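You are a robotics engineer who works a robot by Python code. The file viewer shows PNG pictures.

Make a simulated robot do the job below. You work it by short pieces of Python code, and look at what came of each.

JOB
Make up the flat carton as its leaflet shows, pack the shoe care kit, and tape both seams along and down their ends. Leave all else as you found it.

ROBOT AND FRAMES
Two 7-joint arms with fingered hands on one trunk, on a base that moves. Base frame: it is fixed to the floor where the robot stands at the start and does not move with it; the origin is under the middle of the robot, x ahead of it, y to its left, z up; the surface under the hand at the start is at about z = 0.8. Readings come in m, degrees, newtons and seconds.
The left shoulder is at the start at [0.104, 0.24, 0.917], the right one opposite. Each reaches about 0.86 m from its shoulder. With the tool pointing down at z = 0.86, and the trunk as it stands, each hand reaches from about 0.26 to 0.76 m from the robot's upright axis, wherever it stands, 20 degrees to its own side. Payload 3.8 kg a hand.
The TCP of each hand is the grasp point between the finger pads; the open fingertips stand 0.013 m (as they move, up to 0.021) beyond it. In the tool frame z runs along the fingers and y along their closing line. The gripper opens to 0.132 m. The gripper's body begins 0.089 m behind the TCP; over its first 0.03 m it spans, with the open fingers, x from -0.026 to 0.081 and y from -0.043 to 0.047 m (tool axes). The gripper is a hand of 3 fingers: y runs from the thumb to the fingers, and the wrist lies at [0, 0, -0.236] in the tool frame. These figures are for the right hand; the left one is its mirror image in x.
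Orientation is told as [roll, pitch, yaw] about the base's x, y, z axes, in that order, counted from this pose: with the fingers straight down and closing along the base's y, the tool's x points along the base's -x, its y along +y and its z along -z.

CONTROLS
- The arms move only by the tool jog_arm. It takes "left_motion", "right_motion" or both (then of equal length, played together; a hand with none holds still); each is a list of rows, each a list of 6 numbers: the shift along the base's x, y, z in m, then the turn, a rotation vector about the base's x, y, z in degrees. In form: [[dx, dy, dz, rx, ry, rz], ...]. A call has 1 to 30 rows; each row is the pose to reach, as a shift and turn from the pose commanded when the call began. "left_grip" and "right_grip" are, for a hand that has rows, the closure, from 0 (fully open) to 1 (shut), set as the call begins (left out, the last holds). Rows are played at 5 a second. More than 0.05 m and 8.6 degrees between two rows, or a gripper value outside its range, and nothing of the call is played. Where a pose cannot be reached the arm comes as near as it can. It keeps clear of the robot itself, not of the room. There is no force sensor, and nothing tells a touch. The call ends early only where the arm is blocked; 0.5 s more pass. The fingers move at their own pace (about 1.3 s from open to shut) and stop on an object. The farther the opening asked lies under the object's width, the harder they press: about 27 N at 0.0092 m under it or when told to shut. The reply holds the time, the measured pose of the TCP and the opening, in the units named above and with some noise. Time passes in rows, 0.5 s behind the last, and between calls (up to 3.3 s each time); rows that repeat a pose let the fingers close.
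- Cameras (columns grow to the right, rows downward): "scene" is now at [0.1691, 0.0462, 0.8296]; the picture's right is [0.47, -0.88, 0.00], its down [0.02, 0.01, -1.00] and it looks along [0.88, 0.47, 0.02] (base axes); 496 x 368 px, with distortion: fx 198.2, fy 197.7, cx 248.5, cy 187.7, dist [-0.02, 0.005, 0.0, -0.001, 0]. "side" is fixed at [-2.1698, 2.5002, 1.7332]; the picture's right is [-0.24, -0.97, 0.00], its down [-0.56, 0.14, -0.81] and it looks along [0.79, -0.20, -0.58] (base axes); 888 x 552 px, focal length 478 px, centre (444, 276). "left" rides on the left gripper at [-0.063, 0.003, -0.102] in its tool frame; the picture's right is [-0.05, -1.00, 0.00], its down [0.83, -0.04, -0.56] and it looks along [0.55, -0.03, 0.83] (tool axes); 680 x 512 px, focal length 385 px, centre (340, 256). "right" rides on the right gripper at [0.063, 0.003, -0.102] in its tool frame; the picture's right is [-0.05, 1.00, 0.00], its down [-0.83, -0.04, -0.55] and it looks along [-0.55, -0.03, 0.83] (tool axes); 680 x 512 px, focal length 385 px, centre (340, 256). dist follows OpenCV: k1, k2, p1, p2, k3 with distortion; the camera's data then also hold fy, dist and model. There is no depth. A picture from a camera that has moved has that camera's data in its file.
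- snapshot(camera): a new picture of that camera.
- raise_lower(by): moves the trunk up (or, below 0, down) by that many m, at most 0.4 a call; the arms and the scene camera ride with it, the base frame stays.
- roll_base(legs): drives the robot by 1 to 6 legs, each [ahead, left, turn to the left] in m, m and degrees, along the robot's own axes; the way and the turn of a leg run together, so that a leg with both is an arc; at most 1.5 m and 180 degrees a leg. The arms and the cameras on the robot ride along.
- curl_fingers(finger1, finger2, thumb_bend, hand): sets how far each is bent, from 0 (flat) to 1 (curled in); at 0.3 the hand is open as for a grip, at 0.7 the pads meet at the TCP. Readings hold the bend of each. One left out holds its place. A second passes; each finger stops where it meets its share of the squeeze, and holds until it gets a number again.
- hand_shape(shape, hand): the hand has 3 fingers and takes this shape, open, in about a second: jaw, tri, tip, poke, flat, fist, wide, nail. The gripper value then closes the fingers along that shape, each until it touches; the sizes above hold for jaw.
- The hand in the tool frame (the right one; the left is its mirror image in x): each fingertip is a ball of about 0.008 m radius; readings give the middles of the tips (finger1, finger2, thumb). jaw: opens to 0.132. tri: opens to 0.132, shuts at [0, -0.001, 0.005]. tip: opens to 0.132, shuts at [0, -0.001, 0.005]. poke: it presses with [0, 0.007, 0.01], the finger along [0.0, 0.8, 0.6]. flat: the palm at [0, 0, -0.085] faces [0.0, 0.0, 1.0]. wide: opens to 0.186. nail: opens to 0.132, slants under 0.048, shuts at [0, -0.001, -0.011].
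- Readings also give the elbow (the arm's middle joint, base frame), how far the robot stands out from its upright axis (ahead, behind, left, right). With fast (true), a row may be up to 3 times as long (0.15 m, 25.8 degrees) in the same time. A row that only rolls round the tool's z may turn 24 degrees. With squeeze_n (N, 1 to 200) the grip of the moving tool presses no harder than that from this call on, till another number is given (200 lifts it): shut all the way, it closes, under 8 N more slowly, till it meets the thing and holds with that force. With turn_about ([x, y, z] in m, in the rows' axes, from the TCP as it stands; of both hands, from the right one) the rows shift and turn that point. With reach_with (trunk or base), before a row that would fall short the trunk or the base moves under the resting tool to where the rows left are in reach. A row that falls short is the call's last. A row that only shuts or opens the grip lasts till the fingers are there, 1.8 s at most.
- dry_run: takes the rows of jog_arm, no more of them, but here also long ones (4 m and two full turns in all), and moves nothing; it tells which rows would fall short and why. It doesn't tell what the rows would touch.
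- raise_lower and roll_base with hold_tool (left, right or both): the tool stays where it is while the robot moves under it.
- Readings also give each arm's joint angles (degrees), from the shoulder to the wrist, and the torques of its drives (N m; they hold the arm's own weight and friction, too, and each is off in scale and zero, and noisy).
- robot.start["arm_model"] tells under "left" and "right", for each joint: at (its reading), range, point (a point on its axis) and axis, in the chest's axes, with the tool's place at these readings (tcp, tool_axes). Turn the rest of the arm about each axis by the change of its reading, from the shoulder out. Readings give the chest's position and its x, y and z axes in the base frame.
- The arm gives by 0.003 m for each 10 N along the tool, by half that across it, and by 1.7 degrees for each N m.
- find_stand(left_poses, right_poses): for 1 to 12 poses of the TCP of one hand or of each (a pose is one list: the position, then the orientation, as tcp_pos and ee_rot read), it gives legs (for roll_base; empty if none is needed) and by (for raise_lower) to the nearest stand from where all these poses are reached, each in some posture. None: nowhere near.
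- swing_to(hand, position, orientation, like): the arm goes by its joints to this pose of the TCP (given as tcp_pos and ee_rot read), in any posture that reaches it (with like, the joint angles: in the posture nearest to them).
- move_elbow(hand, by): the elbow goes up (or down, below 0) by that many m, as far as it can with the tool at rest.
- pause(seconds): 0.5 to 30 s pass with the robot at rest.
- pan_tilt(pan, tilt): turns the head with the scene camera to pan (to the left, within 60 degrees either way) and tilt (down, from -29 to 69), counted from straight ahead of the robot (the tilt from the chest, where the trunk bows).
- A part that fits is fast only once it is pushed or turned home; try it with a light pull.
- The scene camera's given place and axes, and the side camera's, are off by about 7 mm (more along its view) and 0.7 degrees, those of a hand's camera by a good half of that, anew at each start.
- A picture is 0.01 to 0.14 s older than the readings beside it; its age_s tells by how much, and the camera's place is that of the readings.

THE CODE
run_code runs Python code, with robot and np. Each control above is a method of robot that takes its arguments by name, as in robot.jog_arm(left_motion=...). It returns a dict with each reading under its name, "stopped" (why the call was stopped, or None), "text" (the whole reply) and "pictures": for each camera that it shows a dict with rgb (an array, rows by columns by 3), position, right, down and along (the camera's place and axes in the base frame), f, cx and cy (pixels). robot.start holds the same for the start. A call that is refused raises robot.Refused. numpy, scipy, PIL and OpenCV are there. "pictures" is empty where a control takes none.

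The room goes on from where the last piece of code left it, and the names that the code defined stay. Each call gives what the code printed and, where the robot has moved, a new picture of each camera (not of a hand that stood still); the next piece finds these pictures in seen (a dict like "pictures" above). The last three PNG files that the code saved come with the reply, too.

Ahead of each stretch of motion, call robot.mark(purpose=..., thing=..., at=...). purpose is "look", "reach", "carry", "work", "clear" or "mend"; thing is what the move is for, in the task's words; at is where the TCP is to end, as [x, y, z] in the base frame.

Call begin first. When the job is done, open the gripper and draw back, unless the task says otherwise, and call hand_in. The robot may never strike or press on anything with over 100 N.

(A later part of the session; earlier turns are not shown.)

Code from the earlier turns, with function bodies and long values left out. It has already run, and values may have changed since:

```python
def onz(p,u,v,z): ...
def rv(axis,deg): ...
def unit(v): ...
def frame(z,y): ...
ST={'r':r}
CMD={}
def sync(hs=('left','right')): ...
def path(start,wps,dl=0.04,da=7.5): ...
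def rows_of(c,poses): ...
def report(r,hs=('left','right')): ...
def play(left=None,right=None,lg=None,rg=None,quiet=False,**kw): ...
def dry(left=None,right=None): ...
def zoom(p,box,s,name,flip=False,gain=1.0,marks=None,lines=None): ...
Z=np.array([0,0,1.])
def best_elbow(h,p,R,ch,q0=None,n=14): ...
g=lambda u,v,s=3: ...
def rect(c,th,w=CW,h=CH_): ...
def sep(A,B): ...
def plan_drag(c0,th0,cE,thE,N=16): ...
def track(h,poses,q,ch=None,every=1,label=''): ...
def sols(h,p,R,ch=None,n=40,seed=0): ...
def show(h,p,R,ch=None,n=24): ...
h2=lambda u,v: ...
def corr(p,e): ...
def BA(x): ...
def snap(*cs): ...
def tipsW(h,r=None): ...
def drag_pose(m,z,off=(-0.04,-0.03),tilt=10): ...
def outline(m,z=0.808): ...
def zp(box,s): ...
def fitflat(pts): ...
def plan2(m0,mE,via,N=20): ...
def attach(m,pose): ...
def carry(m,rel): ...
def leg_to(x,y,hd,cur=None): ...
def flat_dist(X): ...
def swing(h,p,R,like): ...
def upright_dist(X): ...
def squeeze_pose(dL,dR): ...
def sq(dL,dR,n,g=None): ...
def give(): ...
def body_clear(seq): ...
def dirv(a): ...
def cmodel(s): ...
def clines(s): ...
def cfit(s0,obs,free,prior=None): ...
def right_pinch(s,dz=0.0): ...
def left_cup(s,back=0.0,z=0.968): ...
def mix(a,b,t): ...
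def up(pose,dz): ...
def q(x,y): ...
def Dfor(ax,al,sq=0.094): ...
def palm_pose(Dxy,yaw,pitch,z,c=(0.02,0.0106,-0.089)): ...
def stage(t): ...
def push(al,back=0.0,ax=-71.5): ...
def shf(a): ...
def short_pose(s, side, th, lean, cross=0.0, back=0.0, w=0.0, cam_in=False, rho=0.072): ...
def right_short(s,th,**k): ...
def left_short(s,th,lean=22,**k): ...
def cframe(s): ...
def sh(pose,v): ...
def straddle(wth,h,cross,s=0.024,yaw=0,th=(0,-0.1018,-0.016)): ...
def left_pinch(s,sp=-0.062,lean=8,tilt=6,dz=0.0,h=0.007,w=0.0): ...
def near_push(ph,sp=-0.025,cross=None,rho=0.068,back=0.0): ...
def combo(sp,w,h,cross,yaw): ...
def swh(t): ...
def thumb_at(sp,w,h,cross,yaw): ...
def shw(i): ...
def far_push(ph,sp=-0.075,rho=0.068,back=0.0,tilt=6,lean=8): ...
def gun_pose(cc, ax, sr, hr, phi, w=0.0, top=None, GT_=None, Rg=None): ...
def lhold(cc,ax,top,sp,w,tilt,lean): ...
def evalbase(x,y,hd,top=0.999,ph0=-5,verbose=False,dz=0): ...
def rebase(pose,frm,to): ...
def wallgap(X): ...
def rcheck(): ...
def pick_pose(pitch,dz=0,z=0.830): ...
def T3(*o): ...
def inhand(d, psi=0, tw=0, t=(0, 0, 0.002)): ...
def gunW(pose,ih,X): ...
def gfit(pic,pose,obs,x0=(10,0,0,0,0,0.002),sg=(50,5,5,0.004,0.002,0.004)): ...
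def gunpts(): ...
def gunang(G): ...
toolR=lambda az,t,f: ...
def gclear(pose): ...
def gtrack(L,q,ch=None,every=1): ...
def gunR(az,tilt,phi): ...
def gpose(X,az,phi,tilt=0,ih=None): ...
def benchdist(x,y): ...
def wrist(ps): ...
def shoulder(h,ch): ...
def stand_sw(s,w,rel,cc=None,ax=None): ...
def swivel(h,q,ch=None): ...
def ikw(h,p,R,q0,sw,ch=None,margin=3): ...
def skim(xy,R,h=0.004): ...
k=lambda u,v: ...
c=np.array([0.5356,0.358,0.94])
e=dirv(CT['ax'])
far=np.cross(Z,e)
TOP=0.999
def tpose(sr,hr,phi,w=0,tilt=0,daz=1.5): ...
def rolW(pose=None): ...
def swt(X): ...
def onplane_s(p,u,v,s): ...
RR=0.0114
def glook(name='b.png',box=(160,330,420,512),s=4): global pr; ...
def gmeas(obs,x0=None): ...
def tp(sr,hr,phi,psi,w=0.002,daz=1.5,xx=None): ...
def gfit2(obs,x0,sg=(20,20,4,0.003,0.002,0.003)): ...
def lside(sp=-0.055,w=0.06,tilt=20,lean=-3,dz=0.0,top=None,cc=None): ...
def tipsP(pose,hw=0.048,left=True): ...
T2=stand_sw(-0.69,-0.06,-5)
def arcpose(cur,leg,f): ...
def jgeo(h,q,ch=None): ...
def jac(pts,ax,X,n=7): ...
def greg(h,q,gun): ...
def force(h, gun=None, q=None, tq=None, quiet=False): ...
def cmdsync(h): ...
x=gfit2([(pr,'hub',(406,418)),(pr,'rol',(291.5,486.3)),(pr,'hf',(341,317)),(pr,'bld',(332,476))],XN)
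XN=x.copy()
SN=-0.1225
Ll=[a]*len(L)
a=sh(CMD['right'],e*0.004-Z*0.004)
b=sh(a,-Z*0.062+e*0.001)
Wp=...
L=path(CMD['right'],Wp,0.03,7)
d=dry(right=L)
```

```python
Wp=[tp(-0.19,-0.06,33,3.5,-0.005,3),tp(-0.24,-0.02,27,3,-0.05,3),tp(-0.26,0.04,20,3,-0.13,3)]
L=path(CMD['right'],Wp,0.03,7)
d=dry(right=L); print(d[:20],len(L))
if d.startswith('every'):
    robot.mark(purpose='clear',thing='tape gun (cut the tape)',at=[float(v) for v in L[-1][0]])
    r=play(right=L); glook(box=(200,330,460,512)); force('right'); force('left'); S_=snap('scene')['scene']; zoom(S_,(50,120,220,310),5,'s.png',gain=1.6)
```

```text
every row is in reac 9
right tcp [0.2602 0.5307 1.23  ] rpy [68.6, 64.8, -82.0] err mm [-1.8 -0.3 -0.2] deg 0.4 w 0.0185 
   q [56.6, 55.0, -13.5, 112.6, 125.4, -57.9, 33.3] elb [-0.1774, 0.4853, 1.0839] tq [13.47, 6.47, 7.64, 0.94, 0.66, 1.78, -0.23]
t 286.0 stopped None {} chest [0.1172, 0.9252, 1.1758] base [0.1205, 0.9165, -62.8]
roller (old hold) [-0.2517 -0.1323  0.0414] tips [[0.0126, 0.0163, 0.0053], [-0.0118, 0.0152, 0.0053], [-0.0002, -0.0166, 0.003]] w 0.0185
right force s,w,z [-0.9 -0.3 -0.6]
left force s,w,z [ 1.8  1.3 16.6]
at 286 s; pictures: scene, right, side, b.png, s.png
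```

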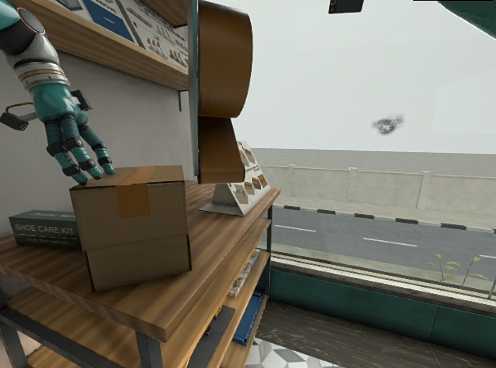

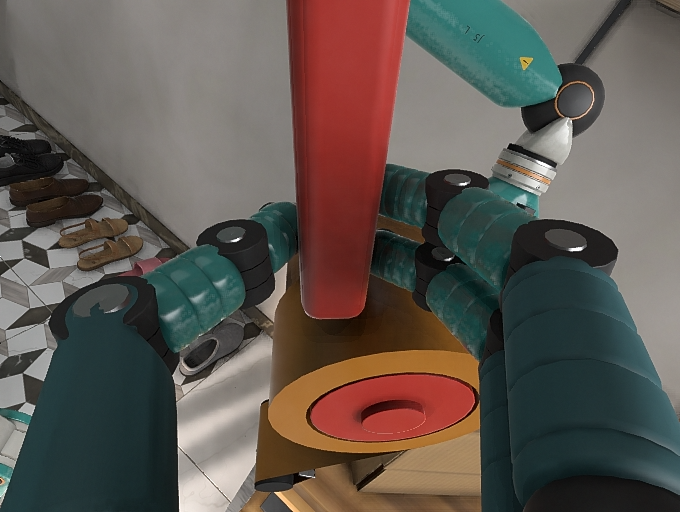

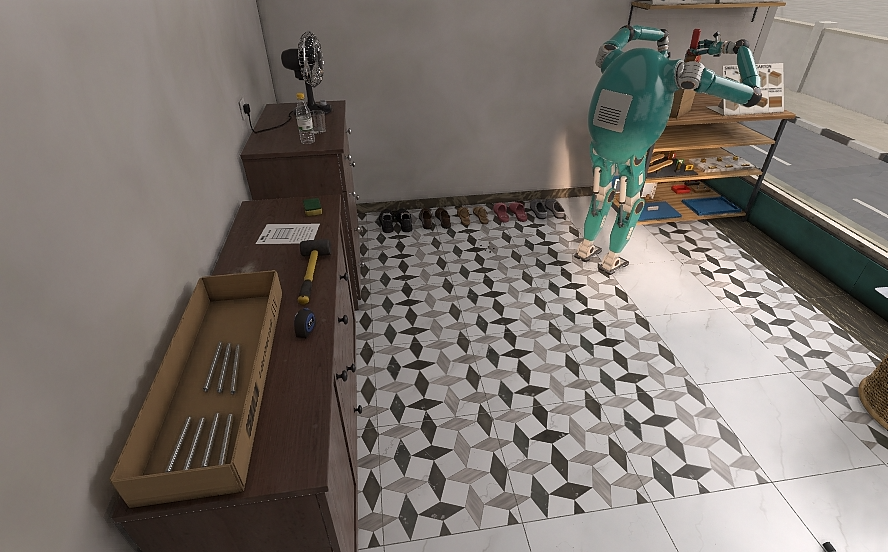

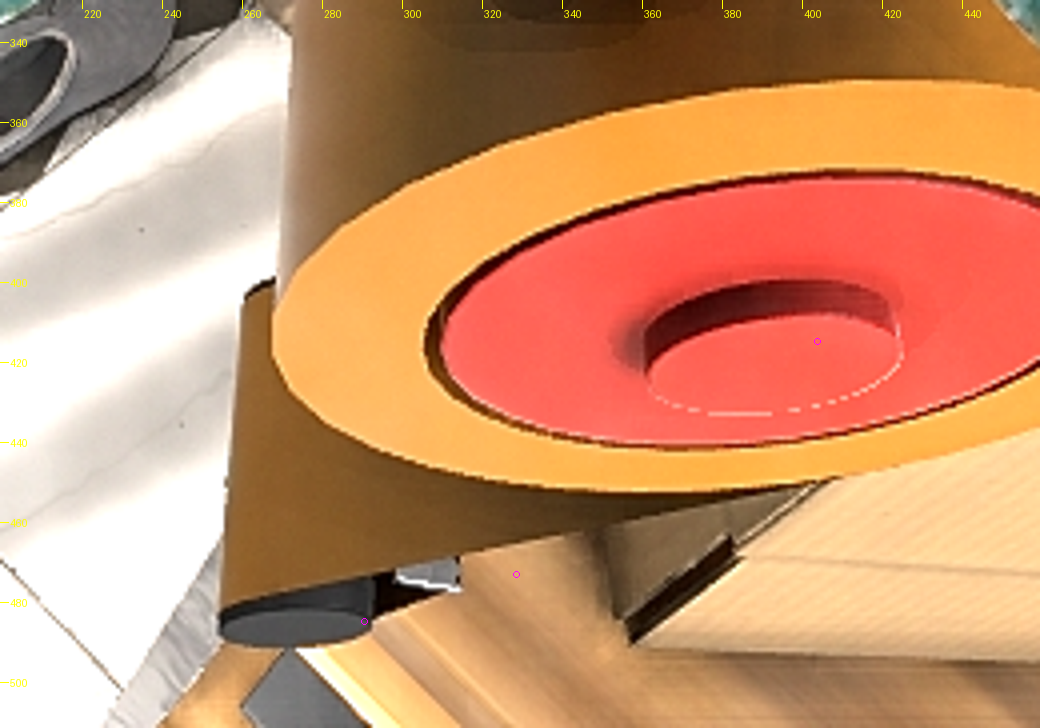

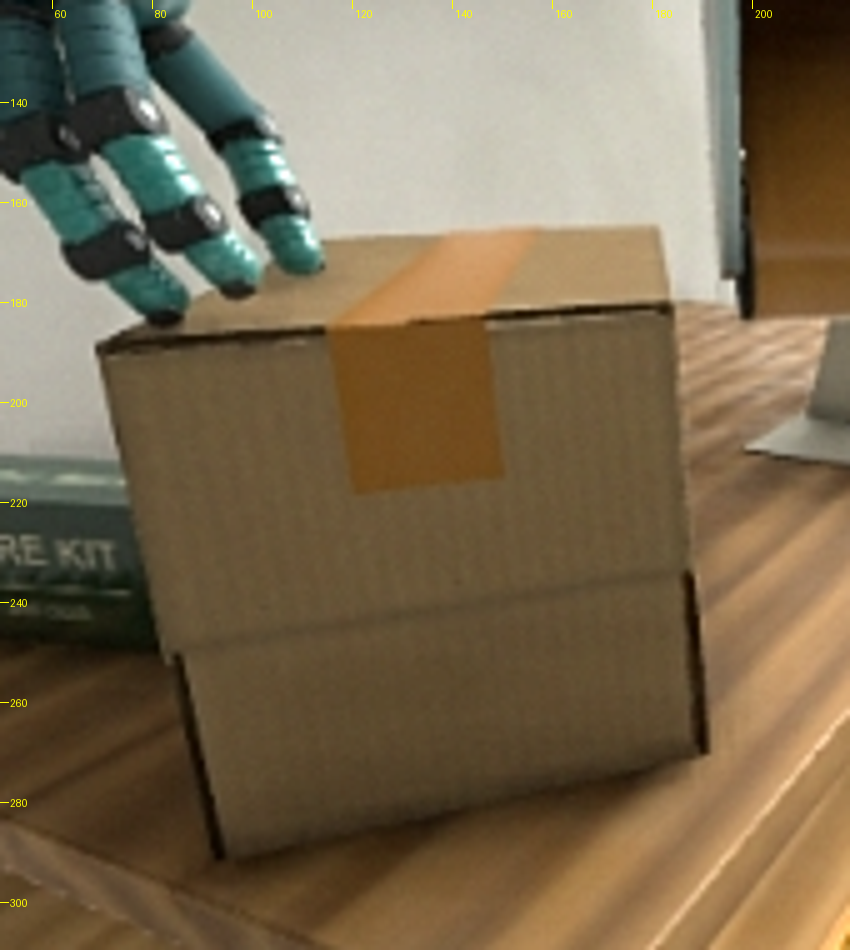

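```python
Rg=frame(-Z,-far)
hov=(np.r_[c[:2],TOP+0.04]-e*0.10,Rg)
Ll=[sh(CMD['left'],Z*0.02)]; Ll+=path(Ll[0],[hov],0.03,8.3)
d=dry(left=Ll); print(d[:20],len(Ll))
if d.startswith('every'):
    robot.mark(purpose='reach',thing='carton',at=[float(v) for v in np.r_[c[:2],TOP-0.02]])
    r=play(left=Ll,lg=0.0,quiet=True)
    ST['r']=robot.hand_shape(shape='wide',hand='left')
    cur=ST['r']['robot x, y, heading']; TS=(cur[0]+0.10*e[0],cur[1]+0.10*e[1],cur[2])
    r=robot.roll_base(legs=[leg_to(*TS)]); ST['r']=r; sync(); report(r); print(r['left_fingertips'],[swt(t) for t in tipsW('left')])
```

```text
every row is in reac 13
left tcp [0.5367 0.3593 1.0403] rpy [-0.2, 0.0, 122.1] err mm [0. 0. 0.] deg 0.0 w 0.1859 
   q [125.2, 32.3, -125.6, 56.9, -38.7, 73.9, 125.7] elb [0.5347, 0.652, 1.3376] tq [22.62, 3.03, 4.87, -5.53, -0.04, -0.1, 0.04]
right tcp [0.3147 0.4435 1.2304] rpy [68.3, 65.0, -82.3] err mm [0. 0. 0.] deg 0.0 w 0.0185 
   q [56.4, 54.9, -13.7, 112.4, 125.5, -58.0, 33.3] elb [-0.1225, 0.4006, 1.0894] tq [12.86, 7.41, 7.55, 0.63, 0.68, 1.68, -0.19]
t 291.7 stopped None {} chest [0.1692, 0.8393, 1.179] base [0.1727, 0.8296, -62.8]
[[-0.0122, 0.1028, -0.0131], [0.0122, 0.1017, -0.013], [-0.0004, -0.102, -0.0152]] [array([-0.0122, -0.1013,  0.054 ]), array([ 0.0122, -0.1001,  0.0539]), array([-0.0015,  0.1036,  0.0569])]
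at 292 s; pictures: scene, right, left, side
```

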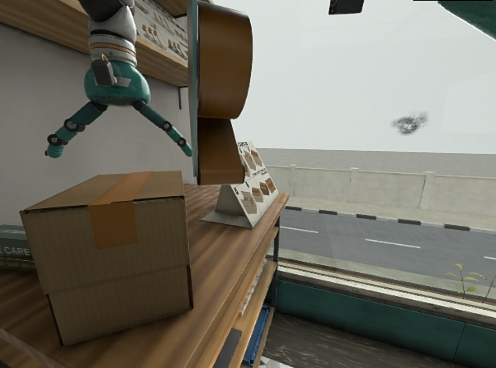

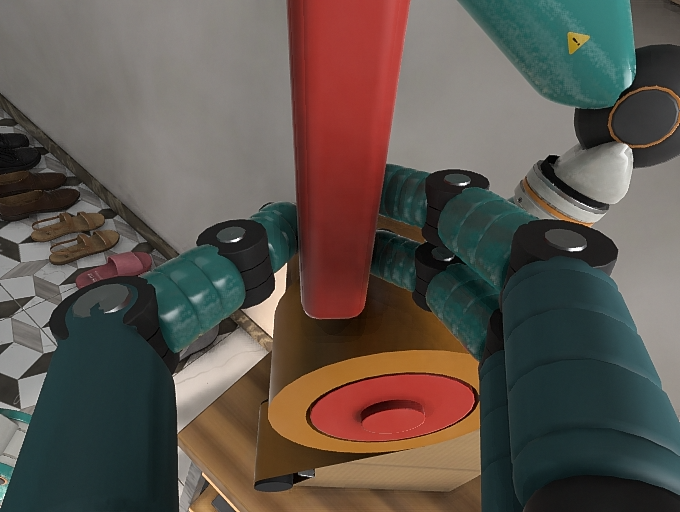

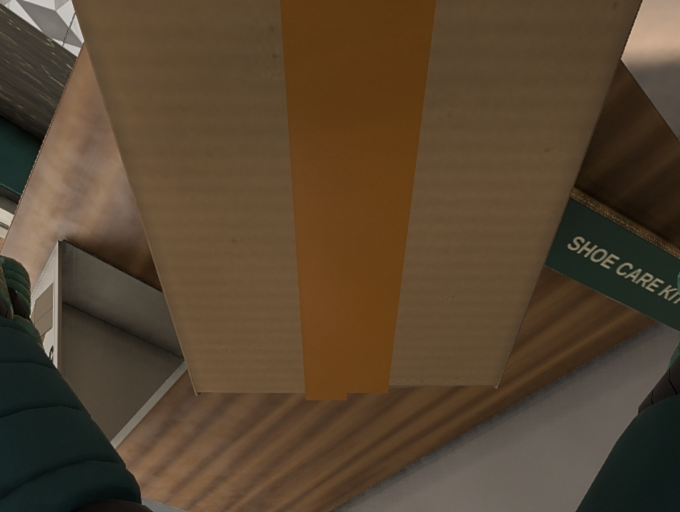

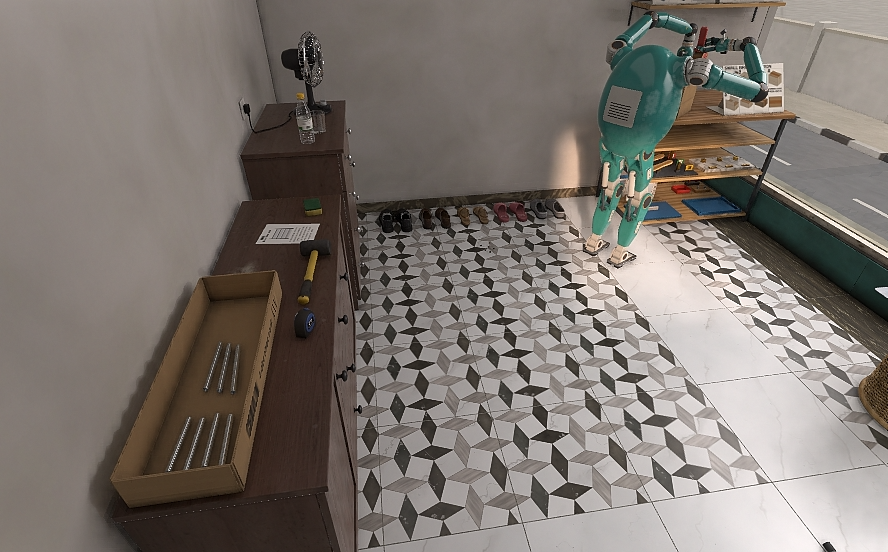

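```python
P=snap(); Lc=P['left']
for nm,uv in dict(n0=(75,5),n1=(126,175),n2=(196,393),f0=(640,3),f1=(572,188),f2=(500,387),t0=(281,2),t1=(434,2),t2=(305,398),t3=(389,391)).items(): print(nm,swt(onz(Lc,*uv,0.9995)))
zoom(P['scene'],(0,60,220,360),3.4,'s.png',gain=1.5)
```

```text
n0 [-0.0558 -0.0832  0.0005]
n1 [-0.0011 -0.0818  0.0005]
n2 [ 0.1312 -0.0758  0.0005]
f0 [-0.065   0.0886  0.0005]
f1 [-0.0045  0.0913  0.0005]
f2 [0.1171 0.0974 0.0005]
t0 [-0.0598 -0.0204  0.0005]
t1 [-0.0621  0.026   0.0005]
t2 [ 0.1327 -0.0132  0.0005]
t3 [0.1238 0.0349 0.0005]
at 292 s; pictures: s.png
```

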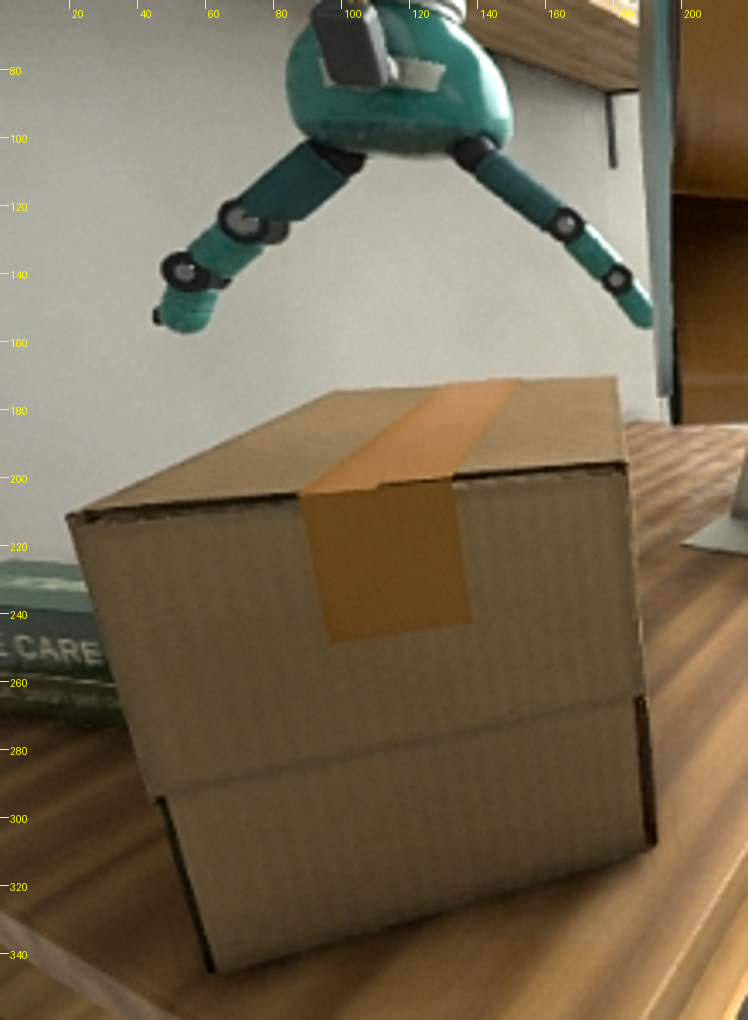

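```python
g=(np.r_[c[:2],TOP-0.0225]+e*0.003+far*0.0048,rv(Z,2.4)@Rg)
L=path(CMD['left'],[sh(g,Z*0.035),g],0.014,4)
robot.mark(purpose='reach',thing='carton',at=[float(v) for v in g[0]])
r=play(left=L); force('left')
if not ST['bad']:
    r=play(left=[g],lg=0.25,squeeze_n=16); print(r['left_fingertips'],[swt(t) for t in tipsW('left')]); force('left')
```

```text
left tcp [0.5404 0.357  0.9751] rpy [0.1, -0.2, 124.0] err mm [-0.9 -1.  -1.4] deg 0.3 w 0.1859 
   q [119.8, 31.0, -126.7, 58.2, -40.1, 67.2, 128.2] elb [0.5451, 0.64, 1.3057] tq [22.95, 3.54, 3.52, -4.11, -0.25, 0.18, 0.09]
t 293.4 stopped None {} chest [0.1687, 0.8391, 1.1771] base [0.1728, 0.8294, -62.8]
left force s,w,z [ 0.5 -0.7 -2.7]
left tcp [0.5411 0.356  0.9763] rpy [0.6, -0.1, 124.0] err mm [-0.2 -2.  -0.2] deg 0.6 w 0.1825 
   q [119.8, 31.1, -126.5, 58.2, -40.0, 67.0, 128.0] elb [0.5445, 0.6409, 1.3038] tq [22.39, 3.52, 3.55, -3.51, -0.32, 0.23, 0.07]
t 294.3 stopped None {} chest [0.1687, 0.8392, 1.177] base [0.1728, 0.8294, -62.8]
[[-0.0122, 0.101, -0.0119], [0.0125, 0.0992, -0.0108], [0.0, -0.0989, -0.0143]] [array([-0.0037, -0.0976, -0.0097]), array([ 0.0209, -0.0949, -0.0109]), array([ 0.0008,  0.1026, -0.0094])]
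left force s,w,z [ 0.7 -0.9 -1.6]
at 294 s; pictures: scene, left, side
```

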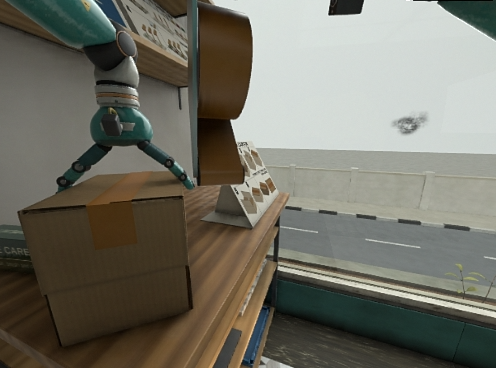

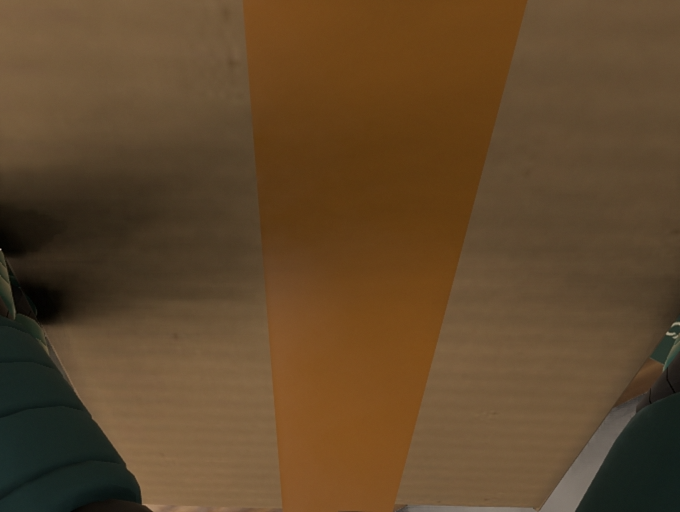

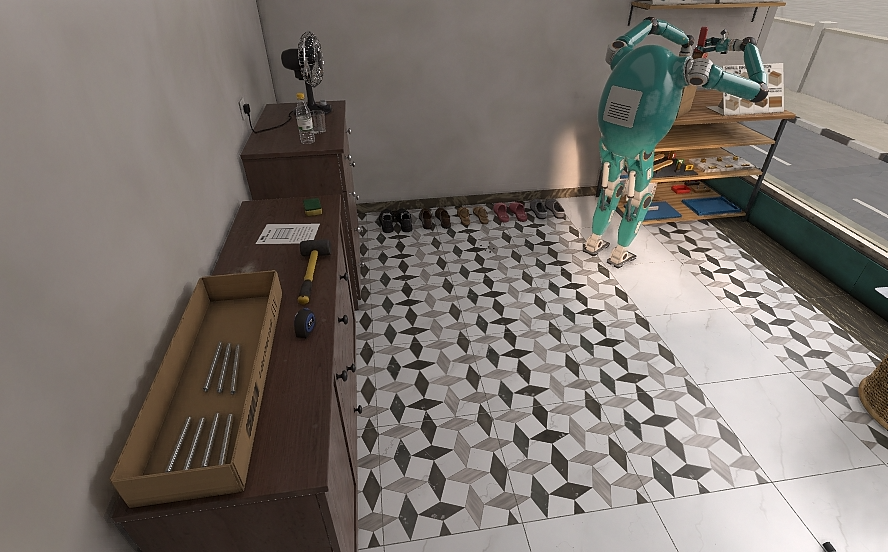

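```python
p_,R_=CMD['left']; L=[(p_,rv(Z,-a_)@R_) for a_ in [6,17,31,46,61,76,91,106,121,136,151,165,176,182.4]]
d=dry(left=L); print(d[:20])
if d.startswith('every'):
    robot.mark(purpose='work',thing='carton (turn it round)',at=[float(v) for v in p_])
    r=play(left=L); print(r['left_fingertips']); force('left')
```

```text
left hand would fall
at 294 s; pictures: scene, side
```

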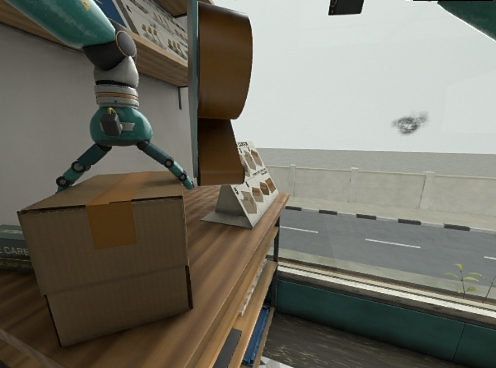

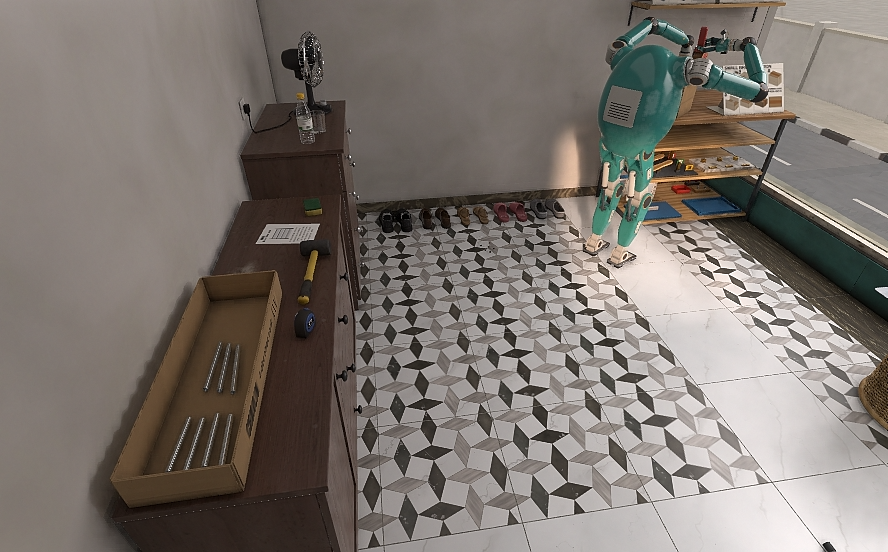

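```python
print(d); print(np.round(rows_of(CMD['left'],L),1)[-3:]); print({k:v for k,v in ST['r'].items() if 'allow' in k})
```

```text
left hand would fall short: row 14 (row 14: joint 3, 7 at its end (1 is at the shoulder); short by 0.001 m and 123.0 degrees; another posture of the arm reaches the last pose; with reach_with the robot looks for a place from which the rows are in reach)
left fingertips at the last pose, as now bent (base frame): [[0.634, 0.401, 0.988], [0.621, 0.421, 0.988], [0.457, 0.306, 0.989]]
[[   0.     0.     0.    -0.    -0.  -165. ]
 [   0.     0.     0.    -0.    -0.  -176. ]
 [   0.     0.     0.     0.     0.   177.6]]
{"left joints allow a turn about the tool's z of": [310.0, -50.0]}
at 294 s; pictures: none, as the robot has not moved
```

```python
rows=[[0,0,0,0,0,-a_] for a_ in [6,17,31,46,61,76,91,106,121,136,151,165,176,182.4]]
d=robot.dry_run(left_motion=rows)['text']; print(d[:20])
if d.startswith('every'):
    robot.mark(purpose='work',thing='carton (turn it round)',at=[float(v) for v in p_])
    r=robot.jog_arm(left_motion=rows); ST['r']=r; CMD['left']=L[-1]; report(r,['left']); print(r['left_fingertips']); force('left')
```

```text
every row is in reac
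left tcp [0.5413 0.3577 0.9767] rpy [0.2, 0.0, -58.3] err mm [ 0.  -0.3  0.2] deg 0.2 w 0.1824 
   q [109.6, 35.3, -102.3, 58.0, -63.5, 77.3, -46.0] elb [0.5761, 0.6457, 1.2671] tq [23.33, 3.17, 5.73, -1.88, -0.17, -0.26, -0.22]
t 297.6 stopped None {} chest [0.1681, 0.8381, 1.1772] base [0.1728, 0.8295, -62.8]
[[-0.012, 0.1024, -0.0123], [0.0117, 0.1007, -0.0116], [0.0005, -0.0987, -0.0125]]
left force s,w,z [-0.7  1.1 -2.2]
at 298 s; pictures: scene, left, side
```

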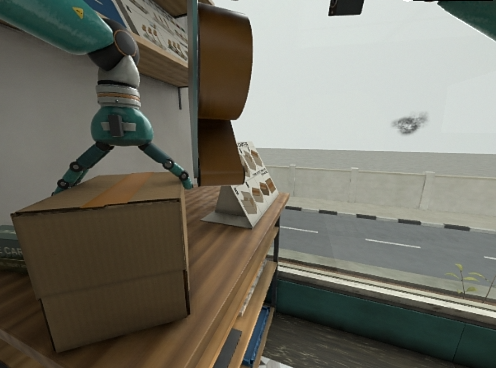

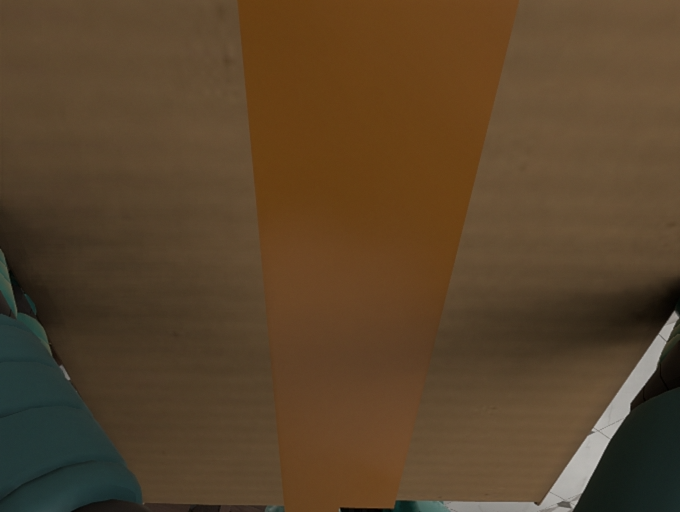

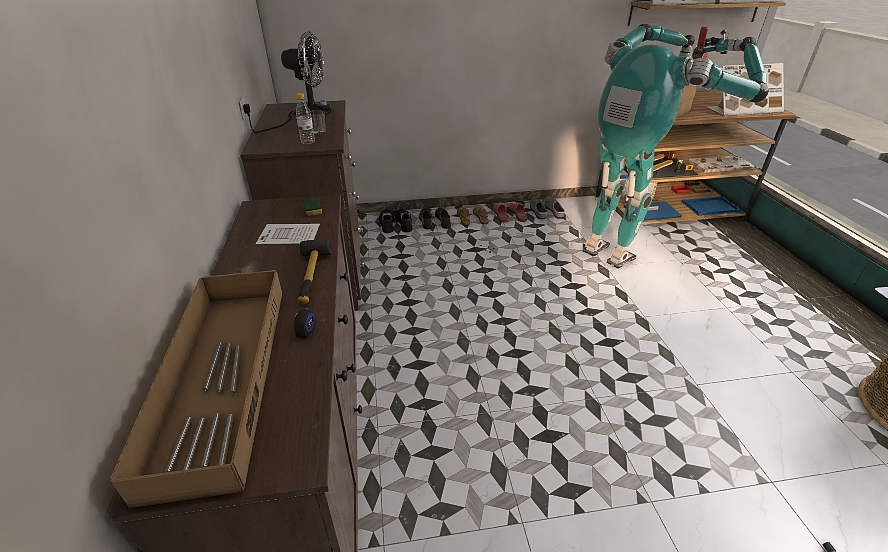

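```python
P=snap(); Lc=P['left']
pts={nm:onz(Lc,*uv,0.9995) for nm,uv in dict(t0=(239,2),t1=(517,2),t2=(285,510),t3=(395,507),e0=(200,504),e1=(500,502),cor=(538,503)).items()}
for k_,v in pts.items(): print(k_,swt(v))
m0=(pts['t0']+pts['t1'])/2; m1=(pts['t2']+pts['t3'])/2; axn=np.degrees(np.arctan2((m0-m1)[1],(m0-m1)[0])); print(axn)
robot.mark(purpose='clear',thing='carton',at=[float(v) for v in CMD['left'][0]+Z*0.06])
up1=sh(CMD['left'],Z*0.02); up2=sh(CMD['left'],Z*0.055)
LS=lside(sp=-0.06,w=0.066,lean=-3,dz=-0.007)
hov=sh(LS,Z*0.03+e*0.10)
L=[CMD['left'],up1,up2]
r=play(left=L,lg=0.0,quiet=True)
L=path(CMD['left'],[hov],0.03,8.3); d=dry(left=L); print(d[:20],len(L))
if d.startswith('every'):
    robot.mark(purpose='reach',thing='carton',at=[float(v) for v in LS[0]])
    r=play(left=L,lg=0.62,squeeze_n=200,quiet=True)
    r=robot.roll_base(legs=[leg_to(*T2)]); ST['r']=r; sync(); report(r)
```

```text
t0 [0.0625 0.025  0.0005]
t1 [ 0.0647 -0.0219  0.0005]
t2 [-0.1229  0.023   0.0005]
t3 [-0.1171 -0.0245  0.0005]
e0 [-0.1196  0.0593  0.0005]
e1 [-0.1099 -0.0682  0.0005]
cor [-0.1098 -0.0845  0.0005]
-57.47356232730523
every row is in reac 11
left tcp [0.5581 0.4391 1.0361] rpy [2.9, 20.0, 31.3] err mm [0. 0. 0.] deg 0.0 w 0.0707 
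   q [108.6, 44.8, -103.0, 45.1, -42.0, 79.9, 19.8] elb [0.5651, 0.7624, 1.2717] tq [25.56, 3.11, 6.48, -2.67, 0.15, -0.1, 0.09]
right tcp [0.2601 0.5238 1.2299] rpy [68.2, 65.1, -82.8] err mm [0. 0. 0.] deg 0.0 w 0.0185 
   q [56.4, 54.9, -13.7, 112.4, 125.4, -58.0, 33.3] elb [-0.1767, 0.4863, 1.0869] tq [13.79, 6.73, 7.83, 0.68, 0.75, 1.61, -0.18]
t 303.7 stopped None {} chest [0.1176, 0.9211, 1.1779] base [0.1214, 0.9127, -63.3]
at 304 s; pictures: scene, right, left, side
```

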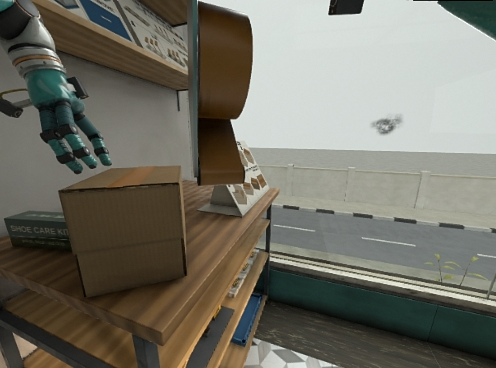

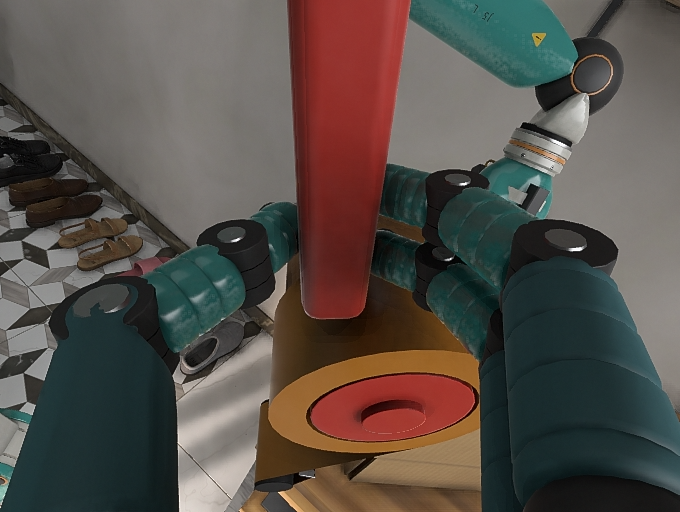

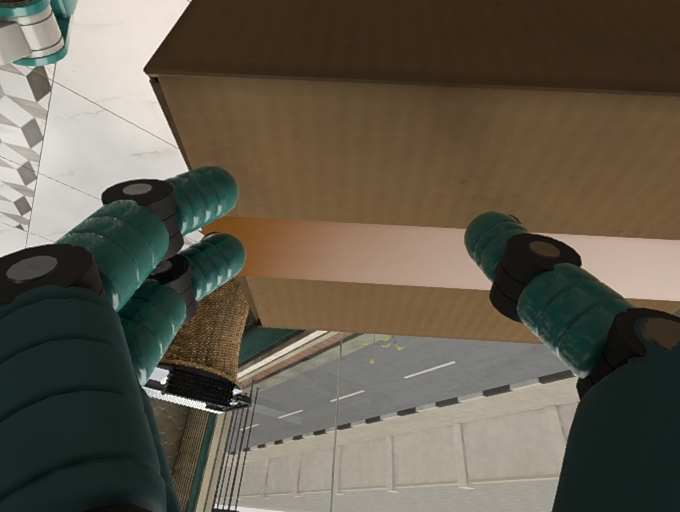

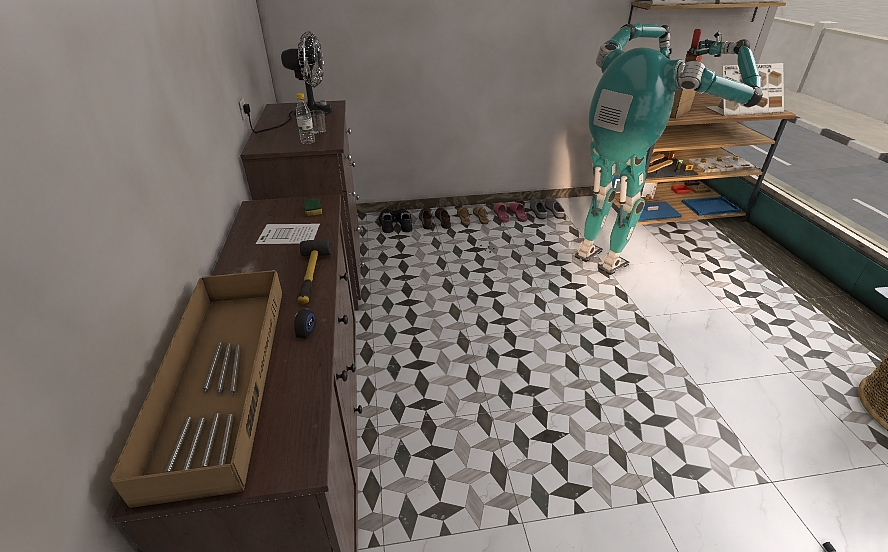

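```python
P=snap(); Lc=P['left']; pr=P['right']
for nm,uv in dict(far0=(150,73),far1=(675,93),tf0=(240,217),tf1=(660,239),tn0=(250,277),tn1=(480,290),n0=(262,327),n1=(530,342)).items(): print(nm,swt(onz(Lc,*uv,0.9995)))
def gfit3(obs,x0): return gfit2(obs,x0,sg=(20,20,4,0.0007,0.001,0.001))
x=gfit3([(pr,'hub',(393,420)),(pr,'rol',(274,486)),(pr,'hf',(334,318)),(pr,'bld',(314.5,477))],XN)
```

```text
far0 [-0.1191  0.0909  0.0005]
far1 [0.0353 0.0935 0.0005]
tf0 [-0.1037  0.0275  0.0005]
tf1 [0.0742 0.0302 0.0005]
tn0 [-0.1074 -0.0205  0.0005]
tn1 [ 0.0143 -0.0185  0.0005]
n0 [-0.1096 -0.0814  0.0005]
n1 [ 0.0644 -0.0765  0.0005]
[10.8771  3.7994  2.9376 -0.0015 -0.0011  0.0093] res [ 1.1  0.8  0.3  0.6  0.2 -1.  -1.1 -1.1] roller [-0.2588 -0.1365  0.038 ] [34.2 -0.  19.2]
at 304 s; pictures: none, as the robot has not moved
```

```python
XN=x.copy(); IH=inhand(XN[0],XN[1],XN[2],XN[3:])
LS=lside(sp=-0.06,w=0.066,lean=-3,dz=-0.007)
Lr=path(CMD['right'],[tp(-0.14,0.04,18,3.8,-0.01,1.5),tp(-0.098,0.025,16,3.8,0.005,1.5)],0.035,5)+[tp(-0.096,0.014,16,3.8,0.005,1.5),tp(-0.097,0.005,16,3.8,0.005,1.5),tp(-0.104,0.005,17,3.8,0.005,1.5)]
Ll=path(CMD['left'],[sh(LS,Z*0.012),LS],0.007); Ll+=[LS]*(len(Lr)-len(Ll))
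d=dry(left=Ll,right=Lr); print(d[:20],len(Lr))
if d.startswith('every'):
    robot.mark(purpose='work',thing='tape gun on the carton',at=[float(v) for v in Lr[-1][0]])
    r=play(left=Ll,right=Lr); glook(box=(200,330,460,512)); force('right'); force('left')
```

```text
every row is in reac 11
left tcp [0.5571 0.444  1.0164] rpy [3.0, 20.1, 31.7] err mm [-3.   0.2  9.9] deg 0.3 w 0.0707 
   q [106.6, 45.5, -103.0, 47.2, -42.5, 77.4, 20.1] elb [0.5677, 0.7663, 1.264] tq [12.29, 0.39, 0.74, 0.43, -0.73, -0.1, 0.02]
right tcp [0.4653 0.4649 1.2037] rpy [67.6, 66.9, -84.2] err mm [-1.2  3.9  5.8] deg 0.8 w 0.0185 
   q [78.3, 28.3, -30.6, 71.3, 117.0, -58.0, 19.2] elb [0.0115, 0.4748, 1.1129] tq [11.57, 5.28, 1.79, 0.96, -0.94, -0.54, -0.03]
t 306.3 stopped None {} chest [0.115, 0.924, 1.1778] base [0.1213, 0.9129, -63.3]
roller (old hold) [-0.1062  0.0083  0.0111] tips [[0.0126, 0.0163, 0.0053], [-0.0117, 0.0155, 0.0044], [-0.0005, -0.0157, 0.003]] w 0.0185
right force s,w,z [-1.3  0.2 12.1]
left force s,w,z [-0.7  1.5 17.2]
at 306 s; pictures: scene, right, left, side, b.png
```

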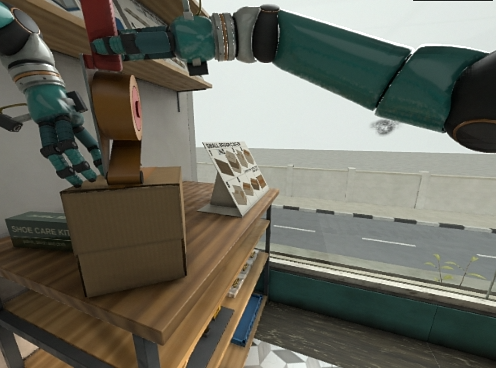

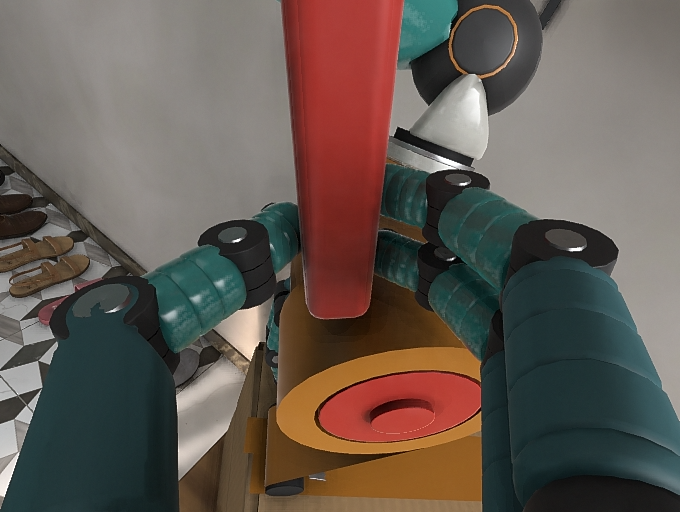

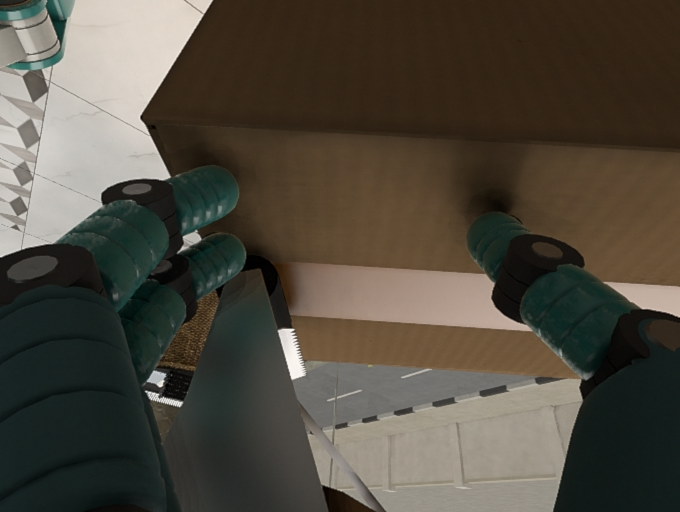

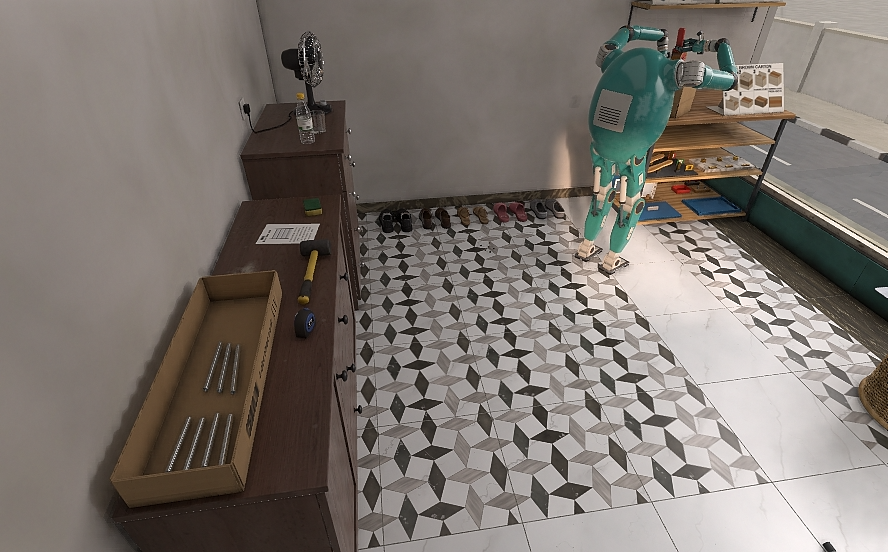

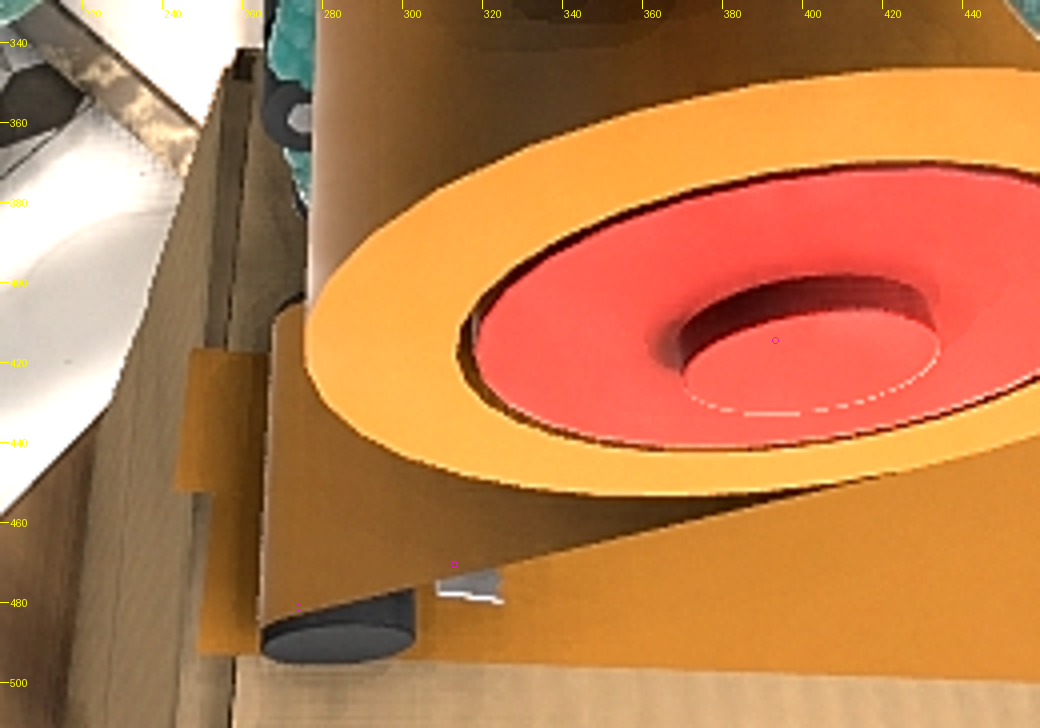

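```python
cr=[swt(onz(pr,*uv,0.996)) for uv in [(244,505),(251,410),(255.5,350)]]; print(cr)
pf=np.polyfit([a[1] for a in cr],[a[0] for a in cr],1); SN=np.polyval(pf,0.004); print(SN,pf)
x=gfit3([(pr,'hub',(402,420)),(pr,'rol',(284,490)),(pr,'hf',(339,318)),(pr,'bld',(325,480))],XN); XN=x.copy(); IH=inhand(XN[0],XN[1],XN[2],XN[3:])
Wp=[tp(-0.114,0.009,24,2.5,0.005,2),tp(-0.124,0.0095,42,3.3,0.005,3),tp(SN-RR+0.002,0.005,70,4,0.005,3.5),tp(SN-RR+0.004,-0.008,100,4.5,0.005,4)]
L=path(CMD['right'],Wp,0.03,6)
d=dry(right=L); print(d[:20],len(L))
if d.startswith('every'):
    robot.mark(purpose='work',thing='tape gun on the carton',at=[float(v) for v in L[-1][0]])
    r=play(right=L); glook(box=(200,330,460,512)); force('right'); force('left')
```

```text
[array([-0.1208, -0.0269, -0.003 ]), array([-0.1241,  0.0331, -0.003 ]), array([-0.1268,  0.0832, -0.003 ])]
-0.12249358173148119 [-0.0545 -0.1223]
[10.1489  1.918   3.699  -0.0027 -0.0006  0.0075] res [ 0.6  0.5  0.9  0.8 -0.5 -1.4 -1.2 -1. ] roller [-0.0993  0.0032  0.0112] [33.8  0.4 19.4]
every row is in reac 17
right tcp [0.3499 0.6308 0.9934] rpy [96.3, -13.3, -64.8] err mm [-1.5  5.2 -0.5] deg 0.3 w 0.0177 
   q [24.6, 22.1, -27.3, 109.7, 108.2, -48.9, -81.5] elb [-0.1212, 0.6431, 0.885] tq [10.6, -0.27, 5.23, 6.42, 0.86, 1.34, -0.41]
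t 310.2 stopped None {} chest [0.116, 0.9243, 1.1776] base [0.1213, 0.9129, -63.3]
roller (old hold) [-0.1352  0.0063 -0.0009] tips [[0.0128, 0.0172, 0.0047], [-0.0124, 0.014, 0.0047], [-0.0008, -0.0176, 0.0038]] w 0.0177
right force s,w,z [-1.7  1.1 -1.6]
left force s,w,z [-2.4  2.  15.3]
at 310 s; pictures: scene, right, side, b.png
```

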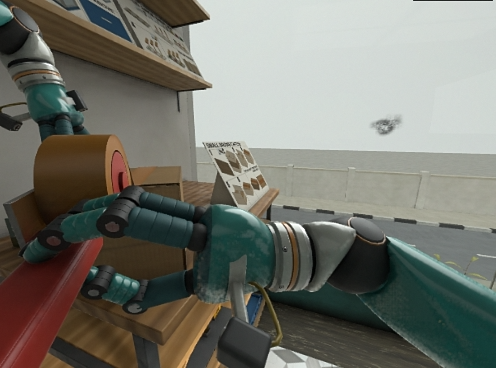

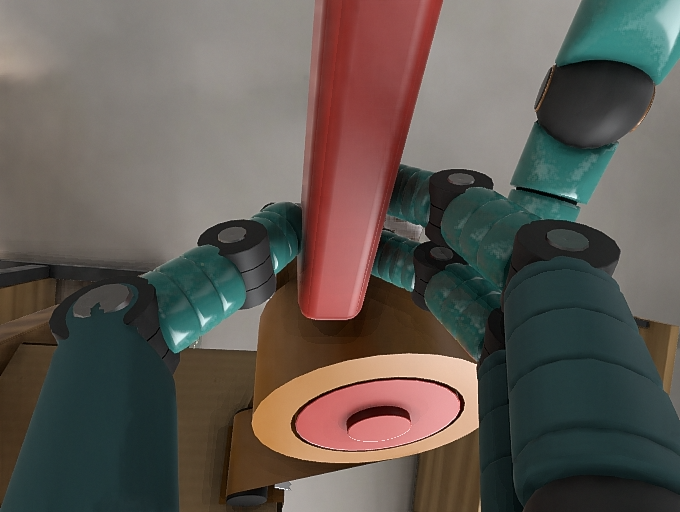

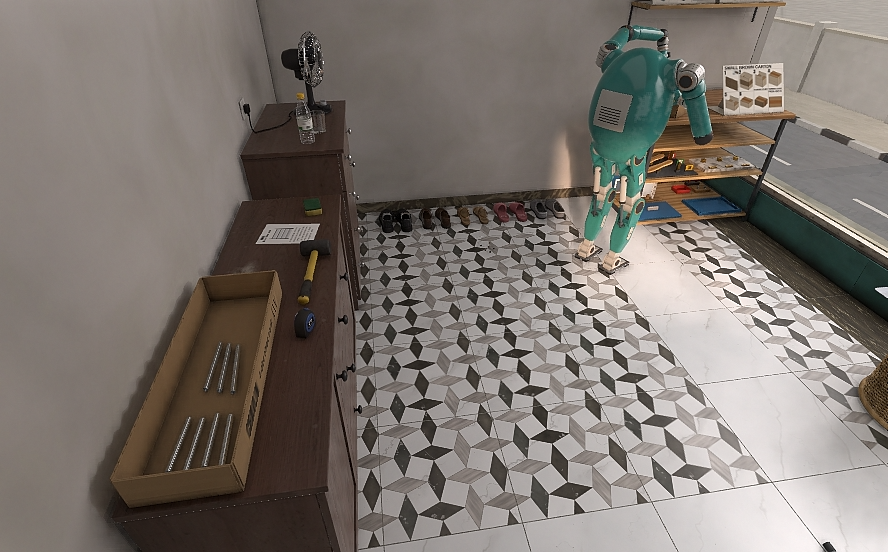

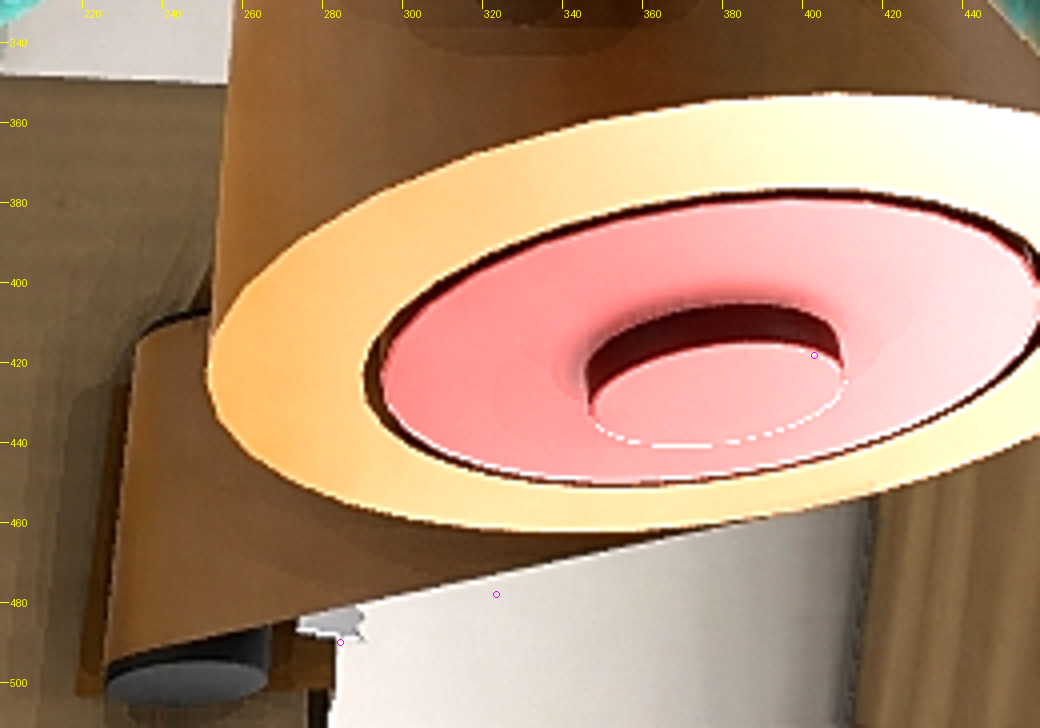

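```python
x=gfit3([(pr,'hub',(379,428)),(pr,'rol',(246.3,500)),(pr,'hf',(330,319.5)),(pr,'bld',(290,489.5))],XN); XN=x.copy(); IH=inhand(XN[0],XN[1],XN[2],XN[3:])
now=swt(rolW()); print(now, swt(rolW(CMD['right'])))
a=tp(now[0]+0.005,now[2]-0.006,99,XN[1],0.004,4); b=tp(now[0]+0.0065,-0.068,101,XN[1]-1,0.004,4)
L=path(CMD['right'],[a],0.008,3)+path(a,[b],0.008,3)
d=dry(right=L); print(d[:20],len(L))
if d.startswith('every'):
    robot.mark(purpose='work',thing='tape gun on the carton',at=[float(v) for v in L[-1][0]])
    r=play(right=L); glook(box=(200,330,460,512)); force('right'); force('left')
```

```text
[ 8.6519  8.5905  4.706  -0.0037 -0.001   0.0063] res [ 1.2  0.6  0.2  0.6 -0.4 -1.  -0.9 -1. ] roller [-0.1349  0.0011 -0.0238] [34.6  0.6 95.5]
[-0.1349  0.0011 -0.0238] [-0.1295 -0.0007 -0.0223]
every row is in reac 9
right tcp [0.3492 0.6286 0.9306] rpy [97.9, -18.1, -63.7] err mm [-2.7  3.6  0.1] deg 0.6 w 0.0174 
   q [21.3, 17.1, -26.0, 98.1, 112.9, -57.2, -100.6] elb [-0.1081, 0.6704, 0.874] tq [9.95, 0.02, 4.76, 6.81, 1.17, 1.62, -0.14]
t 312.5 stopped None {} chest [0.1159, 0.9243, 1.1776] base [0.1213, 0.9129, -63.3]
roller (old hold) [-0.133   0.0048 -0.0695] tips [[0.0115, 0.0162, 0.0055], [-0.0117, 0.015, 0.0051], [-0.0008, -0.0176, 0.0038]] w 0.0174
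right force s,w,z [-4.1  1.4 -0.1]
left force s,w,z [-1.   1.3 14.5]
at 312 s; pictures: scene, right, side, b.png
```

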